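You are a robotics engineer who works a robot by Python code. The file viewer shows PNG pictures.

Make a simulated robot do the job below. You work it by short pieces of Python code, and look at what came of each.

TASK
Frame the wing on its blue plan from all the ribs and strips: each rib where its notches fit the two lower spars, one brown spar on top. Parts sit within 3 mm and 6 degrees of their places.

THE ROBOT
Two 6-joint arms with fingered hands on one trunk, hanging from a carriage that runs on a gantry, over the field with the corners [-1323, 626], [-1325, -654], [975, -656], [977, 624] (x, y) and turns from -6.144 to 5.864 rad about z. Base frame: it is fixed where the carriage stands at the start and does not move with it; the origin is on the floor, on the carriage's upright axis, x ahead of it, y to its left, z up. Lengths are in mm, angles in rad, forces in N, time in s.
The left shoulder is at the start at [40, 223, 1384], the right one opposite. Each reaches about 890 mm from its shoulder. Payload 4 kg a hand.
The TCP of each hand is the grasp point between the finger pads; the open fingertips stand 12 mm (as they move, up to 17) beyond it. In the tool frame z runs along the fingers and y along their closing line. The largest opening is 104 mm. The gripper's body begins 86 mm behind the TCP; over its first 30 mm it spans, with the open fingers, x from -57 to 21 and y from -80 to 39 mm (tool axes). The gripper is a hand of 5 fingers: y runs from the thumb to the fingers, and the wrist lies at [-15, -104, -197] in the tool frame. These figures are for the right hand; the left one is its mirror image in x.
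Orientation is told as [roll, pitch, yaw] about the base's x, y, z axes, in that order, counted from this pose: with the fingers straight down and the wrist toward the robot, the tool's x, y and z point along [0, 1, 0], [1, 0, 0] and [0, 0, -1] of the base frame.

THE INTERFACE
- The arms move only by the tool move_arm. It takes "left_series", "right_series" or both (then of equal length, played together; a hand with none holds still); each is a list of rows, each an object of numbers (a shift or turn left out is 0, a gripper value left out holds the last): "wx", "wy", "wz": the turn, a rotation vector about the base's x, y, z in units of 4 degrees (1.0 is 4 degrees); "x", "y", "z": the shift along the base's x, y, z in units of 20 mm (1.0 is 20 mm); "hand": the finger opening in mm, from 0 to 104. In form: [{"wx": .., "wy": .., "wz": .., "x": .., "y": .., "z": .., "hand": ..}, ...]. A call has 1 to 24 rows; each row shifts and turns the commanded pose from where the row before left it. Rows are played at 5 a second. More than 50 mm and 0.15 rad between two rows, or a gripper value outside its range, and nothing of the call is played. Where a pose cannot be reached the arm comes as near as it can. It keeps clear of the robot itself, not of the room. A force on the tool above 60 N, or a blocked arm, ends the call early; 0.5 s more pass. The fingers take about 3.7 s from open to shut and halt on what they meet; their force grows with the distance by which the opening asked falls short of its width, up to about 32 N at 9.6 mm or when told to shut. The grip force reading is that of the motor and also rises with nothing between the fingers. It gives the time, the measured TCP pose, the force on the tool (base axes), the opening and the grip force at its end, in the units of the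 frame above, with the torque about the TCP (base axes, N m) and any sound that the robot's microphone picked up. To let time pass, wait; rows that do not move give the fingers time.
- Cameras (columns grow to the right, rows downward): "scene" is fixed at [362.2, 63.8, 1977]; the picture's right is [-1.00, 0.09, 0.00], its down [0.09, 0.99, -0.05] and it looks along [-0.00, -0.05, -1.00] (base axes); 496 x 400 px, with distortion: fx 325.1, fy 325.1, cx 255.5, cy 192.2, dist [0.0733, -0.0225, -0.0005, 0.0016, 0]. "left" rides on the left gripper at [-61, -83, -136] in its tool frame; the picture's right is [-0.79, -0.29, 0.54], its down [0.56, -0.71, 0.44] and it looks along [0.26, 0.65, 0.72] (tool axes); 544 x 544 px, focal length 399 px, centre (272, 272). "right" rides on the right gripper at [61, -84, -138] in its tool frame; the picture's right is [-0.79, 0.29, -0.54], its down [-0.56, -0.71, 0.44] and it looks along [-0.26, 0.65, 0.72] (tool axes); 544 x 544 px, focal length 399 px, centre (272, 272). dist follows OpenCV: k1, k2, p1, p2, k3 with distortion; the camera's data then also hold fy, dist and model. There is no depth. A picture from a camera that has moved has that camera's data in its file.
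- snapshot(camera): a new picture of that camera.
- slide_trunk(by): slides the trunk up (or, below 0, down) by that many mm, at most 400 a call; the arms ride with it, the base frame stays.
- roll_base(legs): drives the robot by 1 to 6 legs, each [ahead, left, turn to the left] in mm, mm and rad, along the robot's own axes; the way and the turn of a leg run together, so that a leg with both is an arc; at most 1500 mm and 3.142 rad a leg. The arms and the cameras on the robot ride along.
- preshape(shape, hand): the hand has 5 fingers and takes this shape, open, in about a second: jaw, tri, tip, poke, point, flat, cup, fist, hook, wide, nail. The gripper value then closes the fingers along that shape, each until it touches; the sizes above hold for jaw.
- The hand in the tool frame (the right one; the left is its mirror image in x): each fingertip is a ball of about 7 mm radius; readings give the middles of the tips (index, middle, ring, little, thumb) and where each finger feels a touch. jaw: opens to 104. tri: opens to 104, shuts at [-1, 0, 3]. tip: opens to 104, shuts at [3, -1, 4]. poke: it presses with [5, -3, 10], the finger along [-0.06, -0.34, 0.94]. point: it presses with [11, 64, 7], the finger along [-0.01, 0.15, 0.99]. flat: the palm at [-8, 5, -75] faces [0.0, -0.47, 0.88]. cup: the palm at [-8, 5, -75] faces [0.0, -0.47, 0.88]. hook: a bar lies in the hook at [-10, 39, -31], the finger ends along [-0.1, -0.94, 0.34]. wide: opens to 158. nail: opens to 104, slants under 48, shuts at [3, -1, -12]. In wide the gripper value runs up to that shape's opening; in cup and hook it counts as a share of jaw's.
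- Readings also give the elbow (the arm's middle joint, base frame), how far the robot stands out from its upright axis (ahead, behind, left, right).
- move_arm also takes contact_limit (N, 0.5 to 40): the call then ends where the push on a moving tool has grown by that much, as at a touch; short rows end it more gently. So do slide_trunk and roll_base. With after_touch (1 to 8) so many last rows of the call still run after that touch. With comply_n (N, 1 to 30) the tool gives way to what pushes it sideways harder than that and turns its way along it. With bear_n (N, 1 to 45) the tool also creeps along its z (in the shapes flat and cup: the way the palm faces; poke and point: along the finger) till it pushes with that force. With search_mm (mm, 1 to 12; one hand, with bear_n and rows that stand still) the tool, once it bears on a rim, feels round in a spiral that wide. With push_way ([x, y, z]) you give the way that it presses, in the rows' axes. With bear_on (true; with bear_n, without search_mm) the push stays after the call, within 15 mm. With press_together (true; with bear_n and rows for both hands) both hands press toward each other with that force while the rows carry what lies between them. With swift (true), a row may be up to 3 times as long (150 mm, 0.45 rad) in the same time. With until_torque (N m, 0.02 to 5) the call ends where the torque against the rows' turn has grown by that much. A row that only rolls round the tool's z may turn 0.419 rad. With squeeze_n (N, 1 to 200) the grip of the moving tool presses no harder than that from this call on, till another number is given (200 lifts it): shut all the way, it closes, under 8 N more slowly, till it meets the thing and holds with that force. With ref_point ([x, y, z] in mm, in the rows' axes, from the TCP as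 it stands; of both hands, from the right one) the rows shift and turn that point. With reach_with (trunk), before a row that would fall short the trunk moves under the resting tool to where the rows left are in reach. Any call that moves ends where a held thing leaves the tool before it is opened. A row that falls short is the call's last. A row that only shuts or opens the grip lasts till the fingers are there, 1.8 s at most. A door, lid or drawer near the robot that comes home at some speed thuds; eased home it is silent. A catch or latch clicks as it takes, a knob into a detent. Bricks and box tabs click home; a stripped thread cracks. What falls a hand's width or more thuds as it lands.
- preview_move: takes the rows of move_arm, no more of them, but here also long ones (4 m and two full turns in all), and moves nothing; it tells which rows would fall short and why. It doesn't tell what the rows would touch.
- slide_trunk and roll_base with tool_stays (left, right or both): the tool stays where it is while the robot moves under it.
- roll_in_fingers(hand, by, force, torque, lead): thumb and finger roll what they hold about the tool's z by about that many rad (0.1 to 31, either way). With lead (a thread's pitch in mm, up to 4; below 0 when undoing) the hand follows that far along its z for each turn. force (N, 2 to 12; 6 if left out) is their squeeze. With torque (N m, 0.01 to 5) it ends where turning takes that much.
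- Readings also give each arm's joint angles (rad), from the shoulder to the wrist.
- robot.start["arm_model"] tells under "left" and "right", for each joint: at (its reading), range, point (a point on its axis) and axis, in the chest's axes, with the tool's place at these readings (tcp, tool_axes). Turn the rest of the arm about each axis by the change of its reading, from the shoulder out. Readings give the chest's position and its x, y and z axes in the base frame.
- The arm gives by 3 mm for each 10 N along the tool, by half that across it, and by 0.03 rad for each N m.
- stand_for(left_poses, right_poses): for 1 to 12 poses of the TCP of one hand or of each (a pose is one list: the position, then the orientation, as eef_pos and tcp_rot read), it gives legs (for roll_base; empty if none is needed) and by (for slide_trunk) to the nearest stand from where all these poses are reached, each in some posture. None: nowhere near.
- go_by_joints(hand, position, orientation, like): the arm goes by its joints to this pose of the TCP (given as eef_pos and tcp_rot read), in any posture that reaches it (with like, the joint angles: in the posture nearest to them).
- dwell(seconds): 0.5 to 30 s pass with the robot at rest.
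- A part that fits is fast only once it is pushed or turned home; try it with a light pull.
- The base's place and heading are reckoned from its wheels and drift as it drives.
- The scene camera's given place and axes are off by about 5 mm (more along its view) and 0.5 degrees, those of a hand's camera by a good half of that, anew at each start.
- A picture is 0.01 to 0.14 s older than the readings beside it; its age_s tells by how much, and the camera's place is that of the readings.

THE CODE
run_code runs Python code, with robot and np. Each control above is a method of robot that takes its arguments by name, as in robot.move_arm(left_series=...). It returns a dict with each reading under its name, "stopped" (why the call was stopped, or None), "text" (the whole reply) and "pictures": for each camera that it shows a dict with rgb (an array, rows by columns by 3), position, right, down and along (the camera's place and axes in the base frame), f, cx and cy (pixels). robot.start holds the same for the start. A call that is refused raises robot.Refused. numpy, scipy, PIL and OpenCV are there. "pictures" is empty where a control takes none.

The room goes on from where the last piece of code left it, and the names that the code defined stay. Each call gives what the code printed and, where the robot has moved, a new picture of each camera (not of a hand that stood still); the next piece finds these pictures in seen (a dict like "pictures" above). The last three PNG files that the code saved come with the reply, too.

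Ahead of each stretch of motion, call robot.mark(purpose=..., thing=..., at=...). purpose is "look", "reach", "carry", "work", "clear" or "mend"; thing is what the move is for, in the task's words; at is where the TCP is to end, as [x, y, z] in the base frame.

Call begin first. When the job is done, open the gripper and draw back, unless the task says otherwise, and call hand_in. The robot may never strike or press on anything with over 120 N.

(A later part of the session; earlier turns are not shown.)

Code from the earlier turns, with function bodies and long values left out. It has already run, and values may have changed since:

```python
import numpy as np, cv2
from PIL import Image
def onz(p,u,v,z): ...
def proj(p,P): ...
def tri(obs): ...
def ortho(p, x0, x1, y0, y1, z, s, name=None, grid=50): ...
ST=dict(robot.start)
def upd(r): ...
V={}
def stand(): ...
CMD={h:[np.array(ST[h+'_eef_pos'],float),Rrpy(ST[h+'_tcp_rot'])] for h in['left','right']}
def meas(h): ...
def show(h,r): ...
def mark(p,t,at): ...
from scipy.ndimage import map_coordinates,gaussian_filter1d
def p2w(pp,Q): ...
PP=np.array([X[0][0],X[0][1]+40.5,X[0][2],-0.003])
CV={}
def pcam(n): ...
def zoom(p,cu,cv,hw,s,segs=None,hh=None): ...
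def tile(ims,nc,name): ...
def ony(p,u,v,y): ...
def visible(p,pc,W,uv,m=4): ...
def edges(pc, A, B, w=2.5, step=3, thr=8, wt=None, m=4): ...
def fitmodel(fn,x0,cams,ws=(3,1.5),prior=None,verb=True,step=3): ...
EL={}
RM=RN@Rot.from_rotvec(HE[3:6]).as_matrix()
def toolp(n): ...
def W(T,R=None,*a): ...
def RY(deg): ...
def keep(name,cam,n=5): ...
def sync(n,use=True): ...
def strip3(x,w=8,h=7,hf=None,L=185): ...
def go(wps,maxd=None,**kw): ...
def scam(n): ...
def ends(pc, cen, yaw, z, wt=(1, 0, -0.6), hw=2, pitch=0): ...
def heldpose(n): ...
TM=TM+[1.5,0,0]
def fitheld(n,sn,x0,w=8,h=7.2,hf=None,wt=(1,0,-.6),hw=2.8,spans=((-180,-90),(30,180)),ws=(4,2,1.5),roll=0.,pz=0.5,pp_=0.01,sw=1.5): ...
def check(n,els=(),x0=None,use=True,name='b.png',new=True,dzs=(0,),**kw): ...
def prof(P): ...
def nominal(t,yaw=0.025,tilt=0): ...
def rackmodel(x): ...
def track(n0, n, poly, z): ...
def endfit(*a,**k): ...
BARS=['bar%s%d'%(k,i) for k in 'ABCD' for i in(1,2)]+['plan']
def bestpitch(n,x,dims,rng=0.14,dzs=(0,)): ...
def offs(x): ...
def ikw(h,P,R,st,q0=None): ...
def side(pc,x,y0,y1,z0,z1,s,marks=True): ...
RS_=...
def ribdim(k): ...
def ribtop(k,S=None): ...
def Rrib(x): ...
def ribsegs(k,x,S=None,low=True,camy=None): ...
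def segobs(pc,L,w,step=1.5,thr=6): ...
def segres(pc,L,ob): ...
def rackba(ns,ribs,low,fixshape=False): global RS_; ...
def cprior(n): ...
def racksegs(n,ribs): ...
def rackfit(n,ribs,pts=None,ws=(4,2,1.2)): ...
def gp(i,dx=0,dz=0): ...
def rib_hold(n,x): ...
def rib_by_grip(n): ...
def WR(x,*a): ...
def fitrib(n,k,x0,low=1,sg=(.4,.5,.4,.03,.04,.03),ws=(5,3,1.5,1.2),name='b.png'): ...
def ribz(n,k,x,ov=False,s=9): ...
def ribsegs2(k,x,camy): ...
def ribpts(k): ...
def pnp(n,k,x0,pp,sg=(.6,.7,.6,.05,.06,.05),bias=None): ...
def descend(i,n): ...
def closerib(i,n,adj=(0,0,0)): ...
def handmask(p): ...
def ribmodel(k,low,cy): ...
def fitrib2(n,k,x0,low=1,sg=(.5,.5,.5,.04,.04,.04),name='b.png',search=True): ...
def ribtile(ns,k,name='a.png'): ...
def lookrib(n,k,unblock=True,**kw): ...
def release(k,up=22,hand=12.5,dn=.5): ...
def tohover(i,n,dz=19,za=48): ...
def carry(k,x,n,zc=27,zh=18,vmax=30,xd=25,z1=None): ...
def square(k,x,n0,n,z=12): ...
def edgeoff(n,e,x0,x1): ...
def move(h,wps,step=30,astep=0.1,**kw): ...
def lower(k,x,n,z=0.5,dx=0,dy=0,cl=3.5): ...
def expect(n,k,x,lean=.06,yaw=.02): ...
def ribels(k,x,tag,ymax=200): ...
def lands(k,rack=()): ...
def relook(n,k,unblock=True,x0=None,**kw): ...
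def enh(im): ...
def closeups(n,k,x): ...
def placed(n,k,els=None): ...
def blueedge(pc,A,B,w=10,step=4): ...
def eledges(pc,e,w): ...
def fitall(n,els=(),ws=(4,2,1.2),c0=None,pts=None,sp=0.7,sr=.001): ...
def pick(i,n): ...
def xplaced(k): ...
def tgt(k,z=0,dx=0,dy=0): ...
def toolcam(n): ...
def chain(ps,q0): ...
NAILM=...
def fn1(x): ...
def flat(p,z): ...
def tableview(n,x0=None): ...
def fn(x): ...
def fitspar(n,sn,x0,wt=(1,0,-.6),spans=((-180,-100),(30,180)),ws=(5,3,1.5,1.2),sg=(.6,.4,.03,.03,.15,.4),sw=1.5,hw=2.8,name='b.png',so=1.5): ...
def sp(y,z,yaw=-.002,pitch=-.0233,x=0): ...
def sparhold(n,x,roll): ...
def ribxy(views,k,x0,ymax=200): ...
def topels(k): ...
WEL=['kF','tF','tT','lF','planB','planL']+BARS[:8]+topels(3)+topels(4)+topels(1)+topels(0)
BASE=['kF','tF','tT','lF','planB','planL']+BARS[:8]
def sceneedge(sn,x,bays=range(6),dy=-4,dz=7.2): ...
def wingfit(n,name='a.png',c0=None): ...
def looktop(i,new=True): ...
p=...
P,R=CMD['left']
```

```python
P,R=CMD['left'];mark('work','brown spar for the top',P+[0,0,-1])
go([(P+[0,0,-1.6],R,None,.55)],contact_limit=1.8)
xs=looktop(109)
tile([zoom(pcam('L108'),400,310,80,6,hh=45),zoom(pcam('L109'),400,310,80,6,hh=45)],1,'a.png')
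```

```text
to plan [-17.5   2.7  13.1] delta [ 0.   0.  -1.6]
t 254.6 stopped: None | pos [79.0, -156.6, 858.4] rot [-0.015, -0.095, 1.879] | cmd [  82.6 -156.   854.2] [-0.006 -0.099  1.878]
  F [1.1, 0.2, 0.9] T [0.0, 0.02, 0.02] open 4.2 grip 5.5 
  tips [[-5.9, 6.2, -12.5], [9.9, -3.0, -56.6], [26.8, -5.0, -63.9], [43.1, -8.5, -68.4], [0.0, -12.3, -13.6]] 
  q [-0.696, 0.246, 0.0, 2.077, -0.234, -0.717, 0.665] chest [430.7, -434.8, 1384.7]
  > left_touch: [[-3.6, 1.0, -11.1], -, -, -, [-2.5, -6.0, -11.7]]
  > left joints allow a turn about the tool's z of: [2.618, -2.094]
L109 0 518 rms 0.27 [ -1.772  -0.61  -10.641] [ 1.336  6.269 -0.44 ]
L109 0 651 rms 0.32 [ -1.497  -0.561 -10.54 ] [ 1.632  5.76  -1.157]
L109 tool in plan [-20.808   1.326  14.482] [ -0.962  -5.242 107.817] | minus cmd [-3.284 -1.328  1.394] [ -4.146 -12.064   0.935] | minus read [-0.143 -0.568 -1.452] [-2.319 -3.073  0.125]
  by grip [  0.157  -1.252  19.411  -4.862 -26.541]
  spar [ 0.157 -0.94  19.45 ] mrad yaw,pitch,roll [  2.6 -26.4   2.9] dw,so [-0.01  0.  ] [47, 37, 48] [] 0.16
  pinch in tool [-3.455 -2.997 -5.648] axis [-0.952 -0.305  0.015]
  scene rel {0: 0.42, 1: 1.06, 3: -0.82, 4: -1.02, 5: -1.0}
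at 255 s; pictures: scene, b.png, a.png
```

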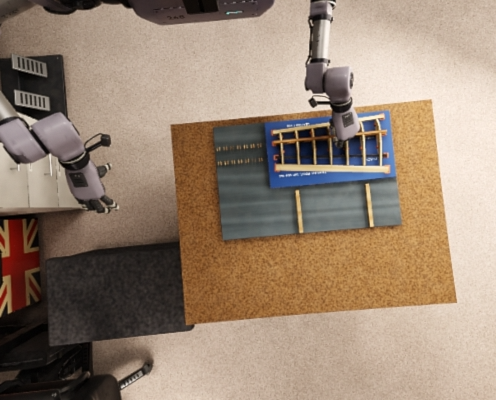

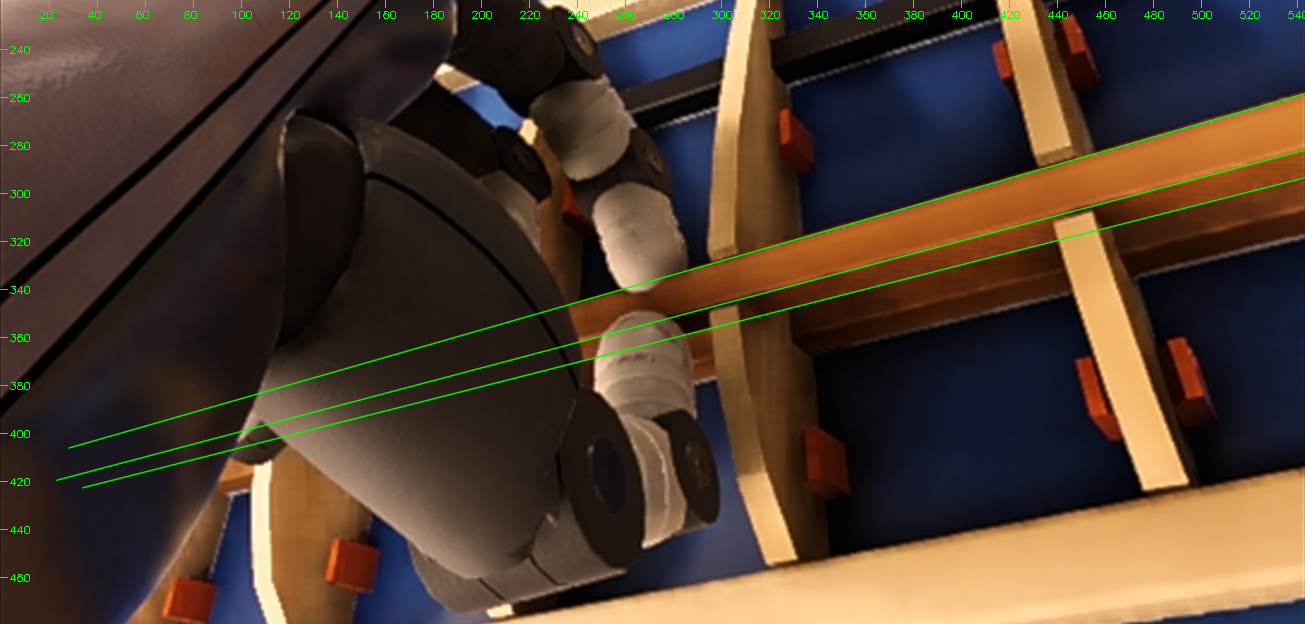

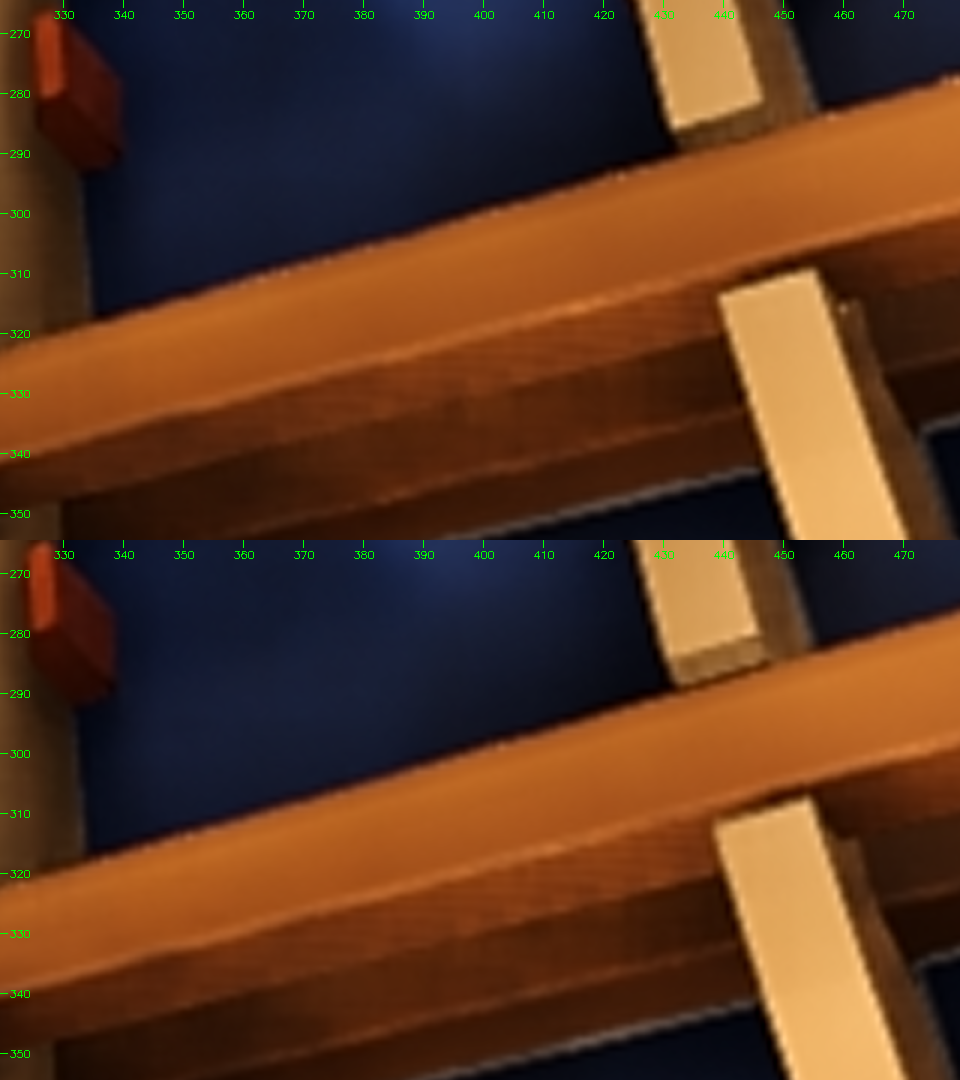

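```python
def simview(T,R):
    q=dict(V['L109']);Rc=R@RM;q['position']=np.array(T)+R@TM;q['right'],q['down'],q['along']=Rc.T;return q
Epts=np.array([[-190,-5,32.],[190,-5,23],[-190,120,5],[190,80,5],[-190,-60,10],[190,-40,10]])
for T,yw in(([0,-80,110],90),([0,-110,110],80),([-20,-130,110],75),([-20,-150,120],70),([-40,-150,120],70),([0,-130,140],85),([-40,-170,110],65)):
    q=simview(T,RY(yw));uv=proj(q,Epts);k=ikw('left',p2w(PP,np.array(T,float)),RY(yw),stand(),ST['left_joint angles'])
    print(T,yw,visible(q,q,Epts,uv).astype(int),uv[:2].round().tolist(),k[0].round(2),round(k[1],3),round(k[2],2),round(k[3],2))
```

```text
[0, -80, 110] 90 [1 0 0 1 1 0] [[118.0, 423.0], [565.0, 133.0]] [-1.15  0.76  0.    2.45 -0.27 -0.71  0.95] 0.055 0.0 0.05
[0, -110, 110] 80 [1 1 0 1 1 1] [[105.0, 436.0], [471.0, 111.0]] [-1.15  0.94  0.    2.42 -0.57 -0.59  1.22] 0.464 0.0 0.0
[-20, -130, 110] 75 [1 1 0 1 1 1] [[112.0, 424.0], [442.0, 88.0]] [-1.15  0.9   0.    2.39 -0.67 -0.5   1.21] 0.633 0.0 0.0
[-20, -150, 120] 70 [1 1 0 1 1 1] [[111.0, 431.0], [400.0, 100.0]] [-1.15  0.78  0.    2.47 -0.5  -0.48  0.85] 0.647 0.0 0.0
[-40, -150, 120] 70 [0 1 0 1 1 1] [[126.0, 414.0], [415.0, 82.0]] [-1.15  0.83  0.    2.43 -0.51 -0.5   0.91] 0.641 0.0 0.01
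[0, -130, 140] 85 [0 1 0 1 1 1] [[135.0, 400.0], [485.0, 129.0]] [-1.15  0.75  0.    2.51 -0.61 -0.62  1.12] 0.663 0.0 0.01
[-40, -170, 110] 65 [1 1 0 1 1 1] [[104.0, 419.0], [367.0, 80.0]] [-1.15  1.61  0.    2.42 -1.48 -0.94  2.16] 1.301 0.0 0.02
at 255 s; pictures: none, as the robot has not moved
```

```python
for T,yw in(([-20,0,90],80),([-20,0,90],65),([-20,10,110],70),([-10,20,120],60),([0,20,120],70),([0,30,140],70),([-20,30,140],60),([-20,20,130],50),([-40,20,130],40)):
    q=simview(T,RY(yw));uv=proj(q,Epts);k=ikw('left',p2w(PP,np.array(T,float)),RY(yw),stand(),[-0.5,0.5,0,2.2,0.3,-1.1,0])
    print(T,yw,visible(q,q,Epts,uv).astype(int),uv[:2].round().tolist(),k[0].round(2),round(k[1],3),round(k[2],2),round(k[3],2))
for T,yw in(([-10,0,170],80),([-10,0,170],70),([0,10,190],75),([10,10,190],85)):
    q=simview(T,RY(yw));uv=proj(q,Epts);print(T,yw,visible(q,q,Epts,uv).astype(int),uv[:2].round().tolist())
```

```text
[-20, 0, 90] 80 [0 0 0 1 0 0] [[124.0, 572.0], [669.0, 124.0]] [-0.86  0.83  0.    2.33  0.18 -0.74  0.56] 0.0 0.18 0.12
[-20, 0, 90] 65 [0 0 1 1 0 0] [[148.0, 657.0], [557.0, 99.0]] [-0.96  1.1   0.    2.28  0.26 -0.5   0.53] 0.0 0.19 0.05
[-20, 10, 110] 70 [0 0 1 1 0 0] [[171.0, 640.0], [610.0, 133.0]] [-1.03  1.26  0.    2.28 -0.01 -0.5   0.98] 0.009 0.12 0.0
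[-10, 20, 120] 60 [0 0 1 1 0 0] [[210.0, 729.0], [555.0, 146.0]] [-0.98  1.31  0.    2.31  0.21 -0.46  0.71] 0.019 0.18 0.0
[0, 20, 120] 70 [0 0 1 1 0 0] [[167.0, 683.0], [606.0, 177.0]] [-0.82  0.97  0.    2.4   0.33 -0.76  0.47] 0.0 0.11 0.08
[0, 30, 140] 70 [0 0 1 1 0 0] [[198.0, 693.0], [623.0, 203.0]] [-0.91  1.23  0.    2.4   0.18 -0.66  0.82] 0.004 0.11 0.0
[-20, 30, 140] 60 [0 0 1 1 0 0] [[255.0, 718.0], [580.0, 156.0]] [-0.89  1.29  0.    2.38  0.52 -0.52  0.43] 0.162 0.14 0.01
[-20, 20, 130] 50 [0 1 0 1 0 0] [[275.0, 755.0], [504.0, 137.0]] [-1.05  1.55  0.    2.33  0.53 -0.21  0.41] 0.271 0.11 0.02
[-40, 20, 130] 40 [0 1 0 1 0 1] [[341.0, 743.0], [455.0, 118.0]] [-0.9   1.66  0.    2.32  1.39 -0.17 -0.41] 0.35 0.19 0.04
[-10, 0, 170] 80 [0 0 0 1 0 0] [[202.0, 569.0], [633.0, 225.0]]
[-10, 0, 170] 70 [0 0 1 1 0 0] [[219.0, 616.0], [578.0, 201.0]]
[0, 10, 190] 75 [0 0 0 1 0 0] [[223.0, 612.0], [608.0, 244.0]]
[10, 10, 190] 85 [0 0 0 1 0 0] [[197.0, 571.0], [643.0, 286.0]]
at 255 s; pictures: none, as the robot has not moved
```

```python
P,R=CMD['left'];mark('clear','brown spar for the top',p2w(PP,np.array([-5,-125,80.])))
move('left',[(P,R,17),(P,R,17),(P+[0,0,2],R,17),(P+[0,0,7],R,17),(P+[0,0,15],R,17),(P+[0,0,26],R,17),W([-8,12,72],RY(84),17,12),W([-5,15,80],RY(80),17,6)],astep=.11)
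keep('L110','left',5);V['L110']['hp']=NAILM
assert not ST['stopped']
m0=meas('left');r=upd(robot.roll_base(legs=[[-140,0,0]]));CMD['left'][0]=CMD['left'][0]+meas('left')[0]-m0[0];show('left',r)
```

```text
t 258.3 stopped: None | pos [94.5, -143.7, 921.7] rot [0.008, 0.001, 1.395] | cmd [  98.5 -142.4  919.8] [ 0.013 -0.002  1.394]
  F [-0.2, -0.2, 0.1] T [0.0, -0.02, 0.02] open 17.5 grip 0.0 
  tips [[-7.4, 15.0, -11.7], [9.5, -4.5, -46.4], [26.5, -7.4, -56.2], [41.8, -10.7, -61.9], [-0.1, -14.8, -13.4]] 
  q [-0.707, 0.606, 0.0, 2.321, 0.267, -0.897, 0.291] chest [430.7, -434.9, 1384.7]
  > left joints allow a turn about the tool's z of: [1.92, -2.094]
t 259.8 stopped: None | pos [94.2, -286.1, 921.1] rot [0.008, 0.001, 1.397] | cmd [  98.2 -284.8  919.2] [ 0.013 -0.002  1.394]
  F [0.4, -0.3, 0.6] T [0.0, 0.04, 0.0] open 17.5 grip 0.0 
  tips [[-7.4, 15.0, -11.7], [9.5, -4.5, -46.4], [26.5, -7.4, -56.2], [41.8, -10.7, -61.9], [-0.1, -14.8, -13.4]] 
  q [-0.707, 0.607, 0.0, 2.323, 0.265, -0.899, 0.293] chest [432.3, -577.7, 1383.9]
at 260 s; pictures: scene, right, left
```

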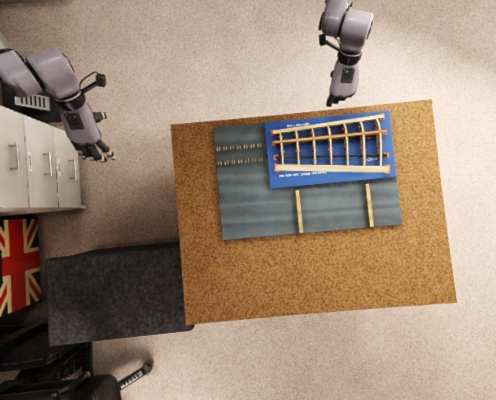

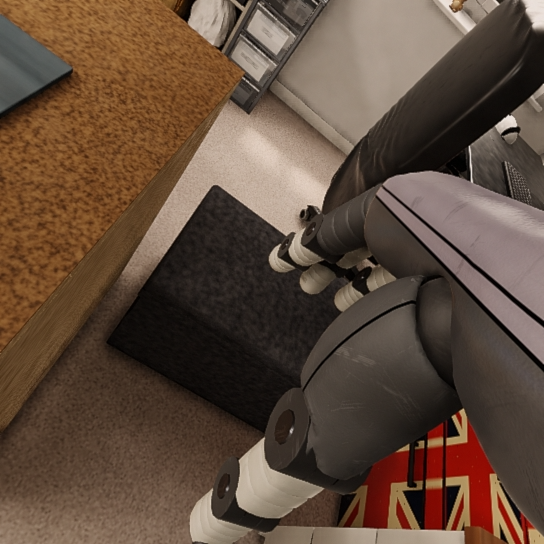

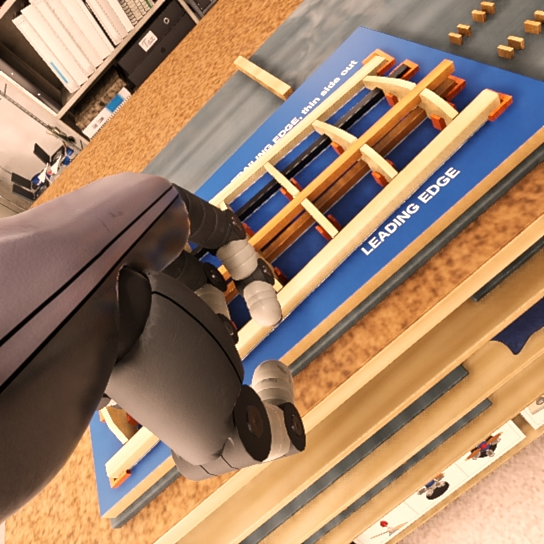

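```python
keep('L111','left',6);V['L111']['hp']=NAILM;keep('S111','scene',16)
print(toolp('L109')[0])
fitall('L111',['planB','planL','planR','planF','tF','tT','lF','kF']+BARS[:4],c0=CV['L109'],sp=2,ws=(8,5,3,2,1.2));sync('L111',False)
fitall('L110',BASE,c0=CV['L109'],sp=2,ws=(5,3,2,1.2));sync('L110',False)
p=pcam('L111');p0=pcam('L110')
def fn(x):
    S=strip3([0,x[0],x[1],x[2],x[3]],8,7.2,L=186);return [S[0],S[2]]
xs=fitmodel(fn,[-1,20,-.001,-.0233],[p,p0],ws=(2.5,1.5,1.2));xt=np.r_[0,xs]
print('tip end offset',endfit(p,xt,1),'lower spar tip',endfit(p,np.array([0,-.33,0,-.0009,0]),1))
segs=np.concatenate([np.array(strip3(xt,L=189.5))]+[ribsegs(k,xplaced(k)+[0,-.4,0,0,0,0],None,0,-100) for k in range(7)])
Image.fromarray(zoom(p,385,150,140,4.6,segs,hh=120)).save('a.png');Image.fromarray(zoom(p0,272,272,272,2.3,segs)).save('b.png')
sc=scam('S111');print(sceneedge('S111',xt));ortho(sc,-230,230,-90,165,15,2.9,'c.png')
print('root end',ends(sc,[0,-1.5],0,xt[2]+7.2,hw=1,pitch=xt[4]))
```

```text
[-20.808   1.326  14.482]
L111 0 646 rms 0.23 [  0.277   0.12  -10.351] [ 4.483  2.723 -0.707]
L111 tool in plan [  -4.99  -126.895   78.661] [ 0.437  0.053 80.152] | minus cmd [-3.19  -0.823  0.656] [-3.727 -4.389  3.6  ] | minus read [ 0.371  0.02  -1.175] [ 0.418 -0.826 -0.334]
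L110 0 521 rms 0.2 [ -1.744  -0.36  -11.579] [ 2.726  5.761 -1.394]
L110 tool in plan [-4.346 15.278 79.325] [ 0.378  0.293 80.05 ] | minus cmd [-2.63 -1.05  0.72] [-8.029 -4.679  1.832] | minus read [ 0.278 -0.18  -0.241] [-3.344 -1.747 -0.15 ]
  fit [-1.257 20.034  0.    -0.023] n [55, 58, 67, 65] med 0.14
  fit [2.058] n [8] med 0.07
  fit [0.585] n [8] med 0.07
tip end offset 2.06 lower spar tip 0.58
{0: -0.08, 1: -0.33, 2: -0.98, 3: -1.37, 4: -1.25, 5: -1.17}
root end (array([-185.074,  193.721]), np.float64(4.323801590091733))
at 260 s; pictures: a.png, b.png, c.png
```

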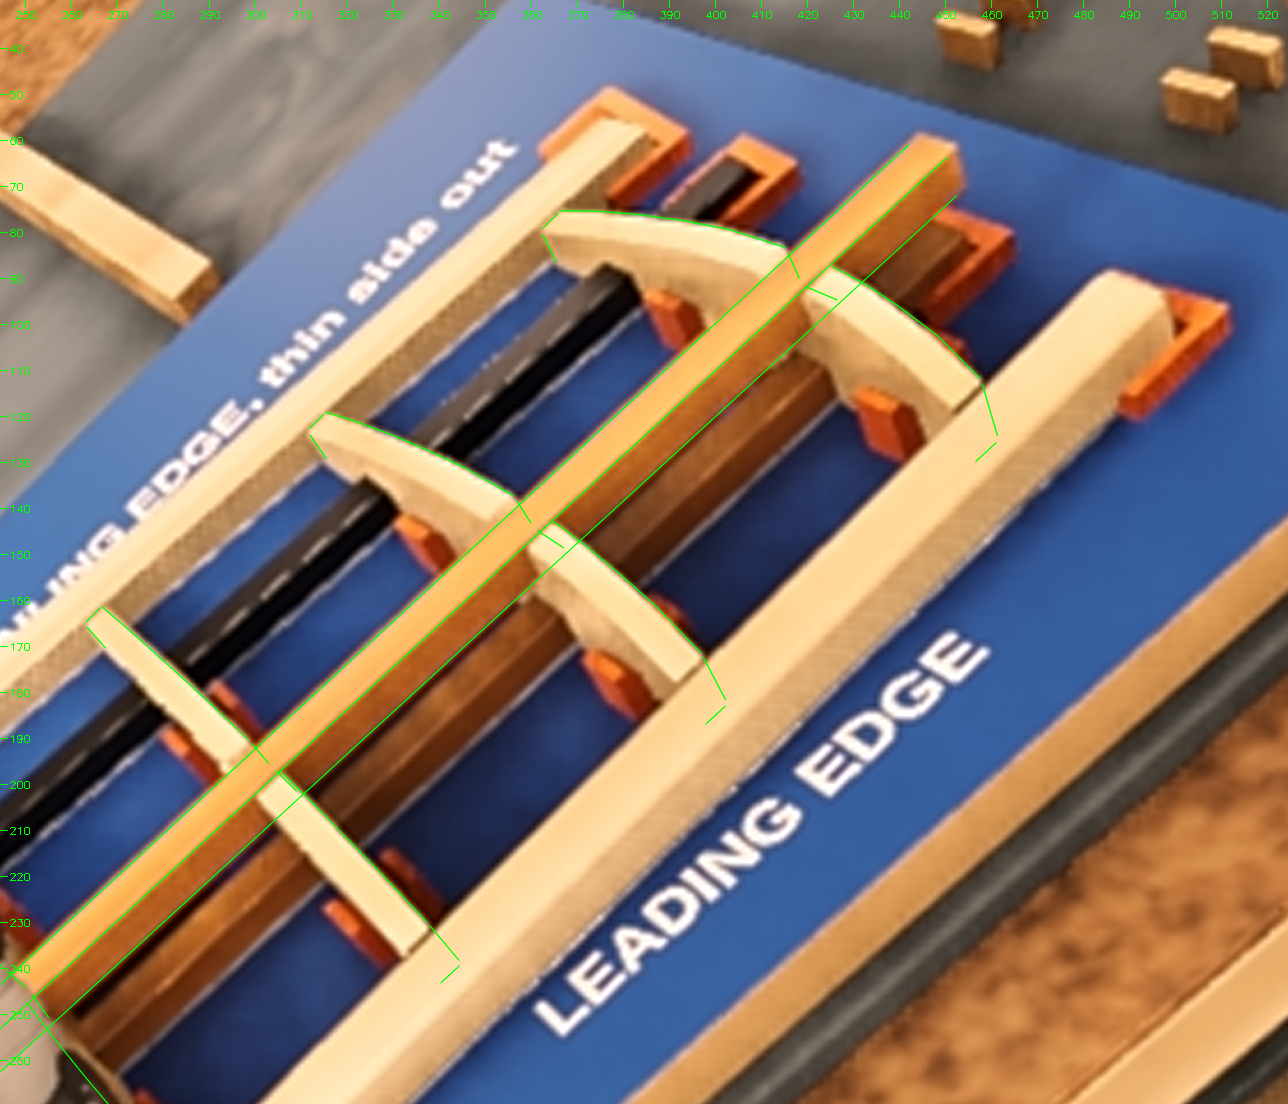

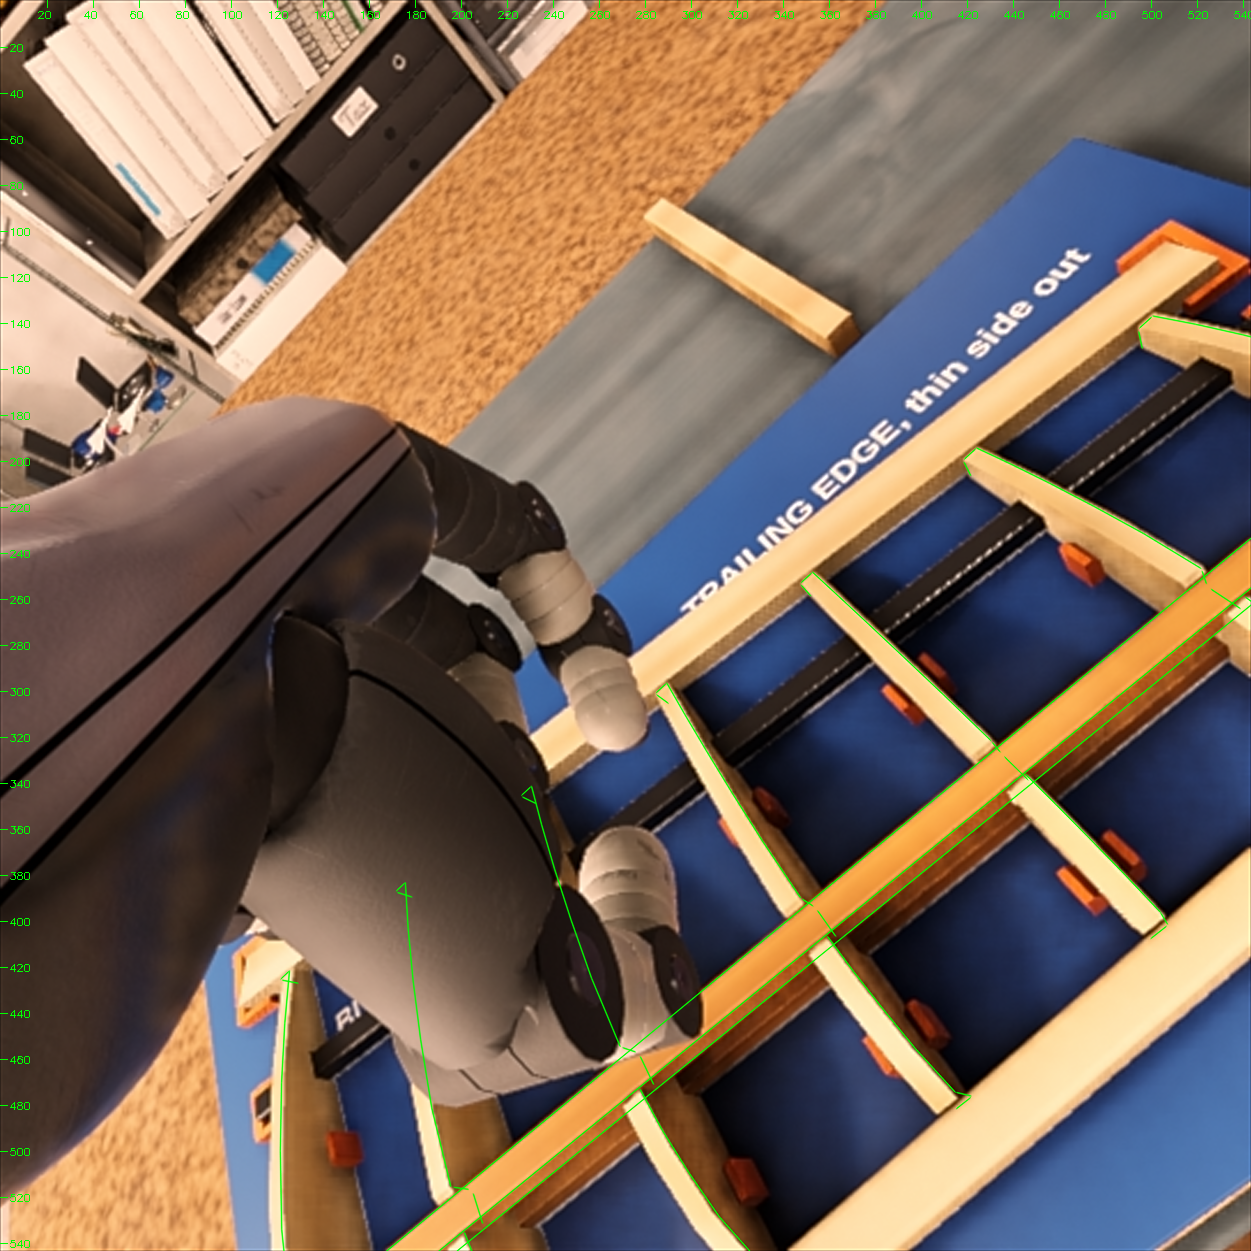

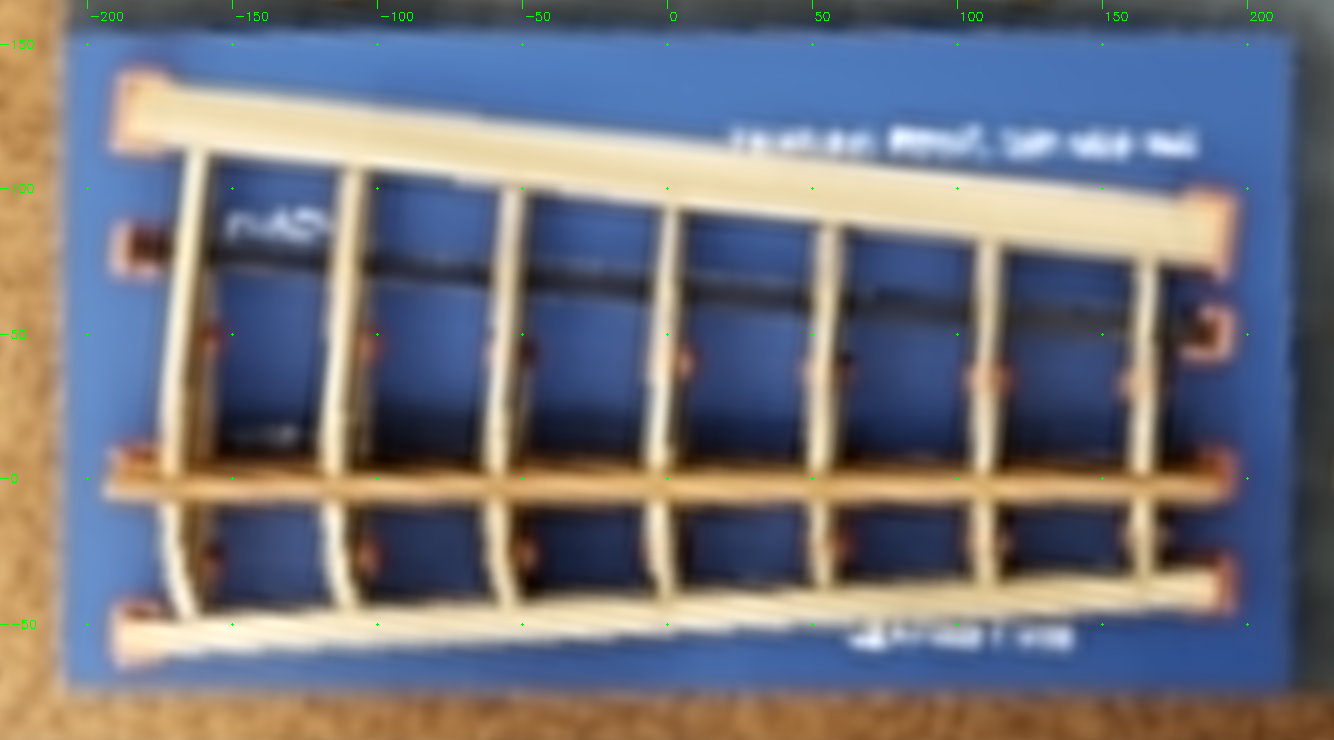

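```python
def rootprof(sn,z,y):
    sc=scam(sn);img=((sc['rgb']/255.)**2.2)@np.array([1,0,-.6]);s=np.arange(-202,-176,.25)
    pr=np.mean([map_coordinates(img,proj(sc,np.c_[s,0*s+y+o,0*s+z])[:,::-1].T,order=3) for o in(-3,-2,-1)],0)
    pr=(pr-pr[:16].mean())/(pr[-16:].mean()-pr[:16].mean());return s[np.argmax(pr>.5)],pr[::8].round(2)
for sn,z,y in(('S105',33.8+5.1+7.2,-2.5),('S106',30.15+5.1+7.2,-.6),('S107',24.9+5.1+7.2,-1),('S108',20.7+4.8+7.2,-1),('S109',31.6,-1),('S111',31.6,-1)):print(sn,rootprof(sn,z,y))
tile([zoom(p,452,72,22,15),zoom(p,493,98,22,15),zoom(p,395,62,22,15),zoom(p,113,412,22,15)],2,'a.png')
print(p['position'],proj(p,[[-189.5,-5.2,31.6],[-189.5,-5.2,24.4]]))
```

```text
S105 (np.float64(-199.75), array([-10.56,   0.02,  15.23,  32.01,  44.77,  46.62,  38.28,  25.01,  13.62,   6.87,   3.54,   1.87,   0.85]))
S106 (np.float64(-202.0), array([ 0.93, -0.01, -1.32, -2.74, -3.75, -3.99, -3.41, -2.25, -0.94,  0.05,  0.59,  0.88,  1.02]))
S107 (np.float64(-202.0), array([ 0.56, -0.03, -0.68, -1.15, -1.33, -1.26, -0.85, -0.15,  0.43,  0.74,  0.9 ,  0.99,  1.01]))
S108 (np.float64(-185.25), array([ 0.46, -0.04, -0.46, -0.67, -0.73, -0.65, -0.43, -0.06,  0.37,  0.67,  0.84,  0.93,  1.01]))
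S109 (np.float64(-185.25), array([ 0.4 , -0.04, -0.38, -0.55, -0.59, -0.53, -0.35, -0.01,  0.39,  0.67,  0.84,  0.95,  1.01]))
S111 (np.float64(-184.75), array([ 0.42, -0.05, -0.4 , -0.59, -0.64, -0.58, -0.41, -0.09,  0.3 ,  0.62,  0.83,  0.94,  1.01]))
[  43.918 -225.783  222.551] [[ 76.409 407.563]
 [ 84.311 409.259]]
at 260 s; pictures: a.png
```

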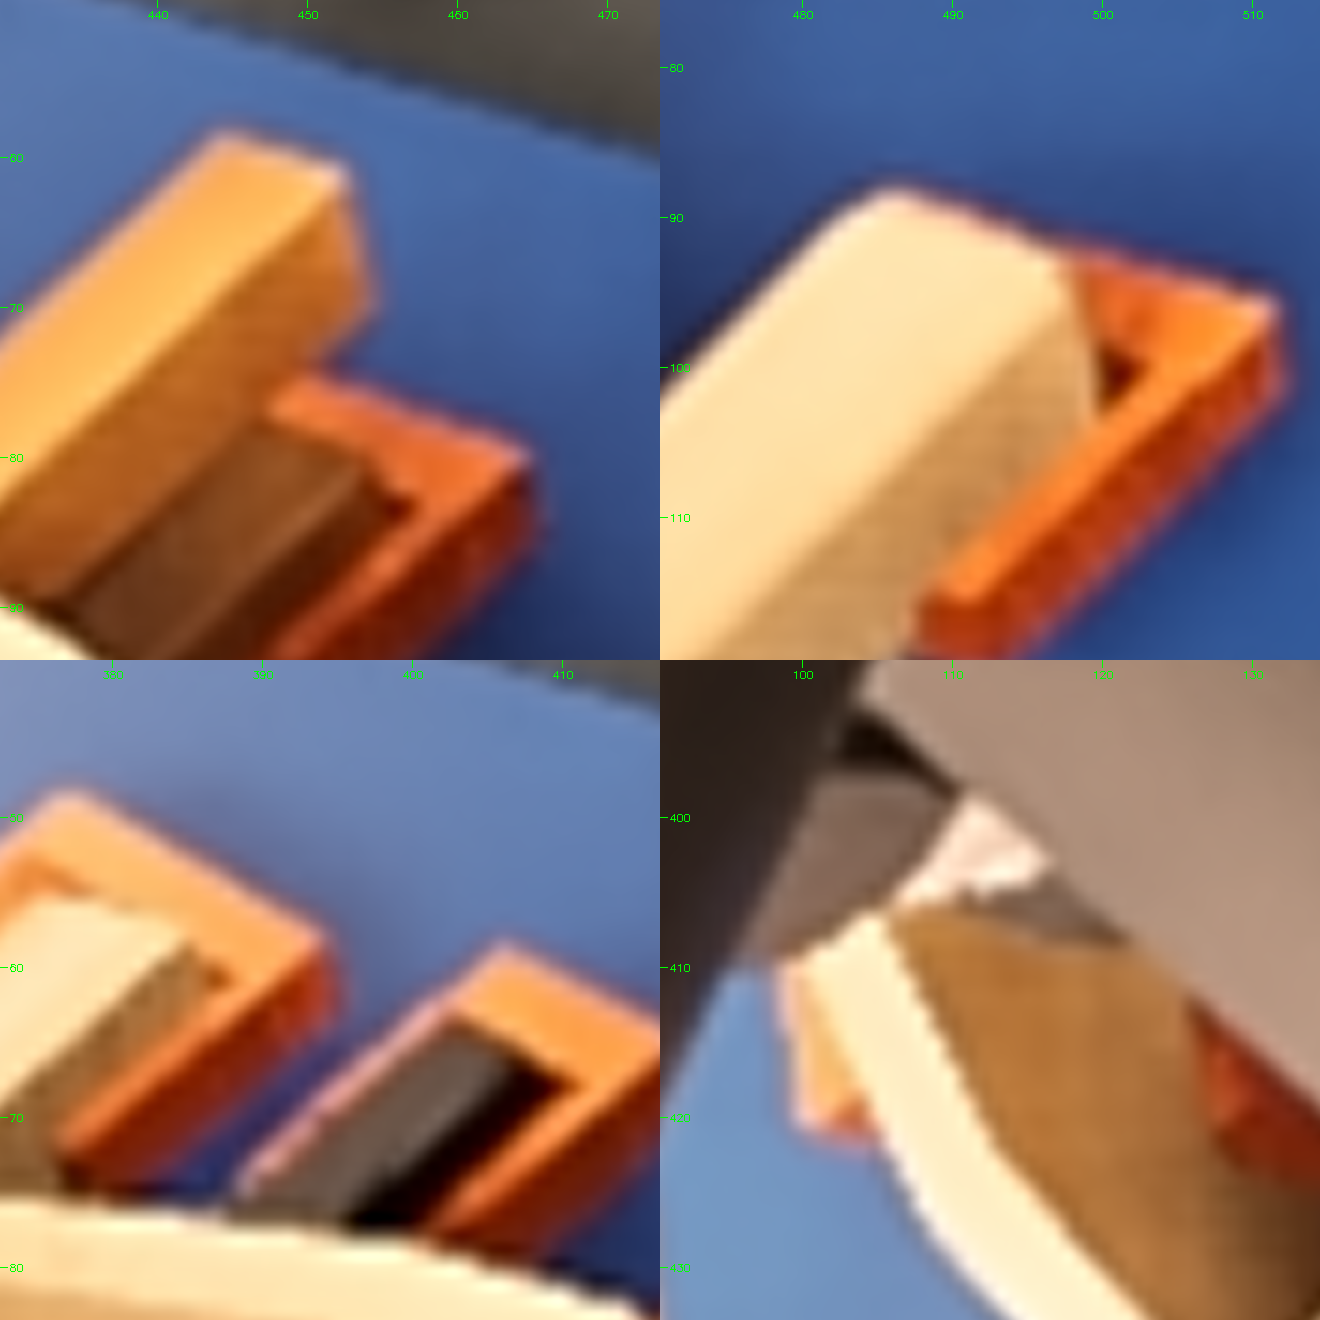

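```python
zt=xt[2]+190*xt[4]
print('top near-top',onz(p,452.6,60.9,zt+7.2),ony(p,452.6,60.9,xt[1]-4));print('top near-bottom',onz(p,454.6,70.2,zt),ony(p,454.6,70.2,xt[1]-4));print('top far-top',onz(p,444.2,58.2,zt+7.2),ony(p,444.2,58.2,xt[1]+4))
print('lower near-top',onz(p,454,81.2,7.2),ony(p,454,81.2,-4.6))
p94=pcam('L94');print('pocket',tri([(p,464.8,79.8),(p94,424.5,407.5)]))
def lum(sn,z,y,wt=(.3,.6,.1)):
    sc=scam(sn);img=((sc['rgb']/255.)**2.2)@np.array(wt);s=np.arange(-200,-171,1.)
    ref=np.mean(map_coordinates(img,proj(sc,np.c_[np.full(20,-204.),np.linspace(20,50,20),np.zeros(20)])[:,::-1].T,order=1))
    return s,np.mean([map_coordinates(img,proj(sc,np.c_[s,0*s+y+o,0*s+z])[:,::-1].T,order=3) for o in(-4,-3,-2)],0)/ref
for wt in((.3,.6,.1),(1,0,0)):
    s,a=lum('S111',31.6,-1.2,wt);_,b=lum('S104',31.6,-1.2,wt);print(np.c_[s,a,b,a-b][::2].round(2).T)
```

```text
top near-top [191.893  -4.896  22.814] [191.651  -5.257  23.14 ]
top near-bottom [191.211  -5.346  15.614] [191.271  -5.257  15.531]
top far-top [191.898   3.144  22.814] [191.639   2.743  23.163]
lower near-top [189.321  -4.284   7.2  ] [189.114  -4.6     7.507]
pocket (array([194.244,  -8.705,   5.22 ]), [0.09, 0.09])
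[[-200.   -198.   -196.   -194.   -192.   -190.   -188.   -186.   -184.   -182.   -180.   -178.   -176.   -174.   -172.  ]
 [   1.14    1.03    1.      1.      0.99    0.99    1.12    1.29    1.33    1.32    1.34    1.36    1.35    1.33    1.32]
 [   1.16    1.04    1.      1.01    1.02    1.      0.99    1.01    1.1     1.15    1.08    0.96    0.86    0.8     0.77]
 [  -0.01   -0.01   -0.     -0.01   -0.03   -0.01    0.14    0.28    0.22    0.17    0.26    0.4     0.5     0.53    0.56]]
[[-200.   -198.   -196.   -194.   -192.   -190.   -188.   -186.   -184.   -182.   -180.   -178.   -176.   -174.   -172.  ]
 [   1.97    1.43    1.19    1.13    1.16    1.3     1.74    2.31    2.63    2.82    2.97    3.08    3.14    3.17    3.23]
 [   1.95    1.41    1.15    1.07    1.06    1.1     1.19    1.41    1.81    2.1     2.11    1.93    1.74    1.67    1.67]
 [   0.02    0.02    0.04    0.06    0.09    0.2     0.56    0.9     0.83    0.72    0.86    1.16    1.4     1.5     1.56]]
at 260 s; pictures: none, as the robot has not moved
```

```python
p76=pcam('L76');p75=pcam('L75');p93=pcam('L93')
def pocket(sg,cams):
    def fn(v):
        xo,y0,y1=v;z=5.2
        if sg>0: return [([xo,y0+1,z],[xo,y1-1,z]),([xo-1,y1,z],[xo-14,y1,z]),([xo-1,y0,0],[xo-14,y0,0])]
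        return [([xo,y0+1,0],[xo,y1-1,0]),([xo+1,y1,z],[xo+14,y1,z]),([xo+1,y0,0],[xo+14,y0,0])]
    return fitmodel(fn,[sg*194.3,-8.6,8.6],cams,ws=(3,1.5),step=1,verb=False)
for n in('L75','L76','L78'):print(n,pocket(-1,[pcam(n)]))
for n in('L93','L94','L62','L63'):print(n,pocket(1,[pcam(n)]))
for cams in([p],[p0]):
    print(fitmodel(lambda v:fn([v[0],20.0,v[1],-.0233]),[-1.2,0],cams,ws=(2,1.2),verb=False))
def ribfull(views,k):
    cams=[pcam(n) for n in views];t=RS_['t'];N,T=ribtop(k,RS_);yn,yt,yb=ribdim(k)
    L=np.array([([sx,*Pn[i]],[sx,*Pn[i+1]]) for sx in(-t,t) for Pn in(N,T) for i in range(len(Pn)-1)]+[([-1.8,yn,RS_['hn']],[1.8,yn,RS_['hn']])],float)
    return fitmodel(lambda v:list(L@Rrib(np.r_[0,0,0,0,v[2],v[3]]).T+[v[0],v[1],0]),[xplaced(k)[0],-1.,0,0],cams,ws=(1.8,1.2),prior=[2,2,.1,.05],verb=False,step=1.5)
for k in range(7):
    v=ribfull(['L110','L111'],k);print(k,'dx %.2f dy %.2f lean %.1f deg yaw %.1f deg'%(v[0]-(k-3)*55,v[1],*np.degrees(v[2:])))
```

```text
L75 [-195.215   -8.6      7.666]
L76 [-195.218   -8.725    7.661]
code16:46: RuntimeWarning: divide by zero encountered in divide
  return (n*x).sum(1)/np.linalg.norm(n[:,:2],axis=1)*pc['f']
code16:46: RuntimeWarning: invalid value encountered in divide
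  return (n*x).sum(1)/np.linalg.norm(n[:,:2],axis=1)*pc['f']
Traceback (most recent call last):
  File "code193", line 8, in <module>
    for n in('L75','L76','L78'):print(n,pocket(-1,[pcam(n)]))
                                        ~~~~~~^^^^^^^^^^^^^^
  File "code193", line 7, in pocket
    return fitmodel(fn,[sg*194.3,-8.6,8.6],cams,ws=(3,1.5),step=1,verb=False)
  File "code22", line 23, in fitmodel
    r=least_squares(f,x,loss='cauchy',f_scale=0.4,x_scale='jac');x=r.x
  File "code22", line 22, in f
    return np.concatenate(o)
           ~~~~~~~~~~~~~~^^^
ValueError: need at least one array to concatenate
at 260 s; pictures: none, as the robot has not moved
```

```python
def pocket(sg,cams):
    def f_(v):
        xo,y0,y1=v;z=5.2
        if sg>0: return [([xo,y0+1,z],[xo,y1-1,z]),([xo-1,y1,z],[xo-14,y1,z]),([xo-1,y0,0],[xo-14,y0,0])]
        return [([xo,y0+1,0],[xo,y1-1,0]),([xo+1,y1,z],[xo+14,y1,z]),([xo+1,y0,0],[xo+14,y0,0])]
    return fitmodel(f_,[sg*194.7,-8.5,8.2],cams,ws=(2.5,1.5),step=1,verb=False,prior=[2,2,2])
for n in('L75','L76','L78'):print(n,pocket(-1,[pcam(n)]))
for n in('L93','L94','L62','L63'):print(n,pocket(1,[pcam(n)]))
for cams in([p],[p0]):
    print('top spar y,yaw',fitmodel(lambda v:fn([v[0],20.0,v[1],-.0233]),[-1.2,0],cams,ws=(2,1.2),verb=False))
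def ribfull(views,k):
    cams=[pcam(n) for n in views];t=RS_['t'];N,T=ribtop(k,RS_);yn,yt,yb=ribdim(k)
    L=np.array([([sx,*Pn[i]],[sx,*Pn[i+1]]) for sx in(-t,t) for Pn in(N,T) for i in range(len(Pn)-1)]+[([-1.8,yn,RS_['hn']],[1.8,yn,RS_['hn']])],float)
    return fitmodel(lambda v:list(L@Rrib(np.r_[0,0,0,0,v[2],v[3]]).T+[v[0],v[1],0]),[xplaced(k)[0],-1.,0,0],cams,ws=(1.8,1.2),prior=[2,2,.1,.05],verb=False,step=1.5)
for k in range(7):
    v=ribfull(['L110','L111'],k);print(k,'dx %.2f dy %.2f lean %.1f deg yaw %.1f deg'%(v[0]-(k-3)*55,v[1],*np.degrees(v[2:])))
print({e:edgeoff('L110',e,5,48) for e in('kF','tF','tT','lF')})
```

```text
L75 [-195.293   -8.712    7.759]
L76 [-195.217   -7.853    7.666]
L78 [-194.512   -8.723    7.775]
L93 [194.611  -7.674   8.107]
L94 [194.306  -8.073   7.638]
L62 [194.865  -7.491   8.2  ]
L63 [194.87   -7.434   8.2  ]
top spar y,yaw [-1.258  0.   ]
top spar y,yaw [-1.241  0.   ]
0 dx -3.86 dy 7.24 lean 5.8 deg yaw -3.0 deg
1 dx -8.87 dy -0.96 lean 13.2 deg yaw -1.4 deg
2 dx -7.65 dy -0.95 lean 12.4 deg yaw 3.2 deg
3 dx -1.61 dy 39.75 lean 5.4 deg yaw -3.2 deg
4 dx -0.50 dy -2.02 lean 0.2 deg yaw -0.1 deg
5 dx -0.19 dy -1.99 lean 0.5 deg yaw -0.2 deg
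6 dx -0.22 dy -2.25 lean -2.5 deg yaw -0.3 deg
{'kF': (np.float64(0.16), 28), 'tF': (np.float64(0.14), 27), 'tT': (np.float64(-0.22), 28), 'lF': (np.float64(0.04), 28)}
at 260 s; pictures: none, as the robot has not moved
```

```python
X0={0:-165.7,1:-110.5,2:-55.0,3:-.2,4:54.3,5:109.9,6:164.2}
def ribwire(k,x):
    t=2.35;N,T=ribtop(k,RS_);yn,yt,yb=ribdim(k)
    L=[([sx,*Pn[i]],[sx,*Pn[i+1]]) for sx in(-t,t) for Pn in(N,T) for i in range(len(Pn)-1)]+[([-t,yn,RS_['hn']],[t,yn,RS_['hn']]),([-t,yt,RS_['ht']],[t,yt,RS_['ht']])]
    s=t if k<4 else -t
    return np.array(L+[([s,yn,0],[s,yt,0])],float)@Rrib(x).T+x[:3]
segs=np.concatenate([ribwire(k,np.r_[X0[k],-1.3,0,0,0,0]) for k in range(7)])
tile([zoom(p0,215,470,115,5.5,segs,hh=75),zoom(p0,215,470,115,5.5,None,hh=75)],1,'a.png')
tile([zoom(p0,410,340,135,4,segs,hh=150),zoom(p,365,155,108,5,segs,hh=90)],1,'b.png')
def ribtopx(sn,k):
    sc=scam(sn);N,T=ribtop(k,RS_);T=np.array(T);A=[X0[k]-2.3,12,np.interp(12,*T.T)];B=[X0[k]-2.3,28,np.interp(28,*T.T)]
    u=np.vstack([edges(sc,A,B,.8,1,3,[s*.3,s*.6,s*.1]) for s in(1,-1)])
    return round(float(np.median([onz(sc,a,b,(A[2]+B[2])/2)[0] for a,b in u])-A[0]),2) if len(u)>4 else None
for sn in('S99','S104','S111'):print(sn,[ribtopx(sn,k) for k in range(7)])
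```

```text
S99 [1.21, None, -1.74, -1.59, -1.34, -1.4, -1.09]
S104 [-0.83, -1.73, -1.74, -1.49, None, -1.32, -1.11]
S111 [-0.83, -1.9, -1.81, -1.56, -1.54, -1.23, -1.13]
at 260 s; pictures: a.png
```

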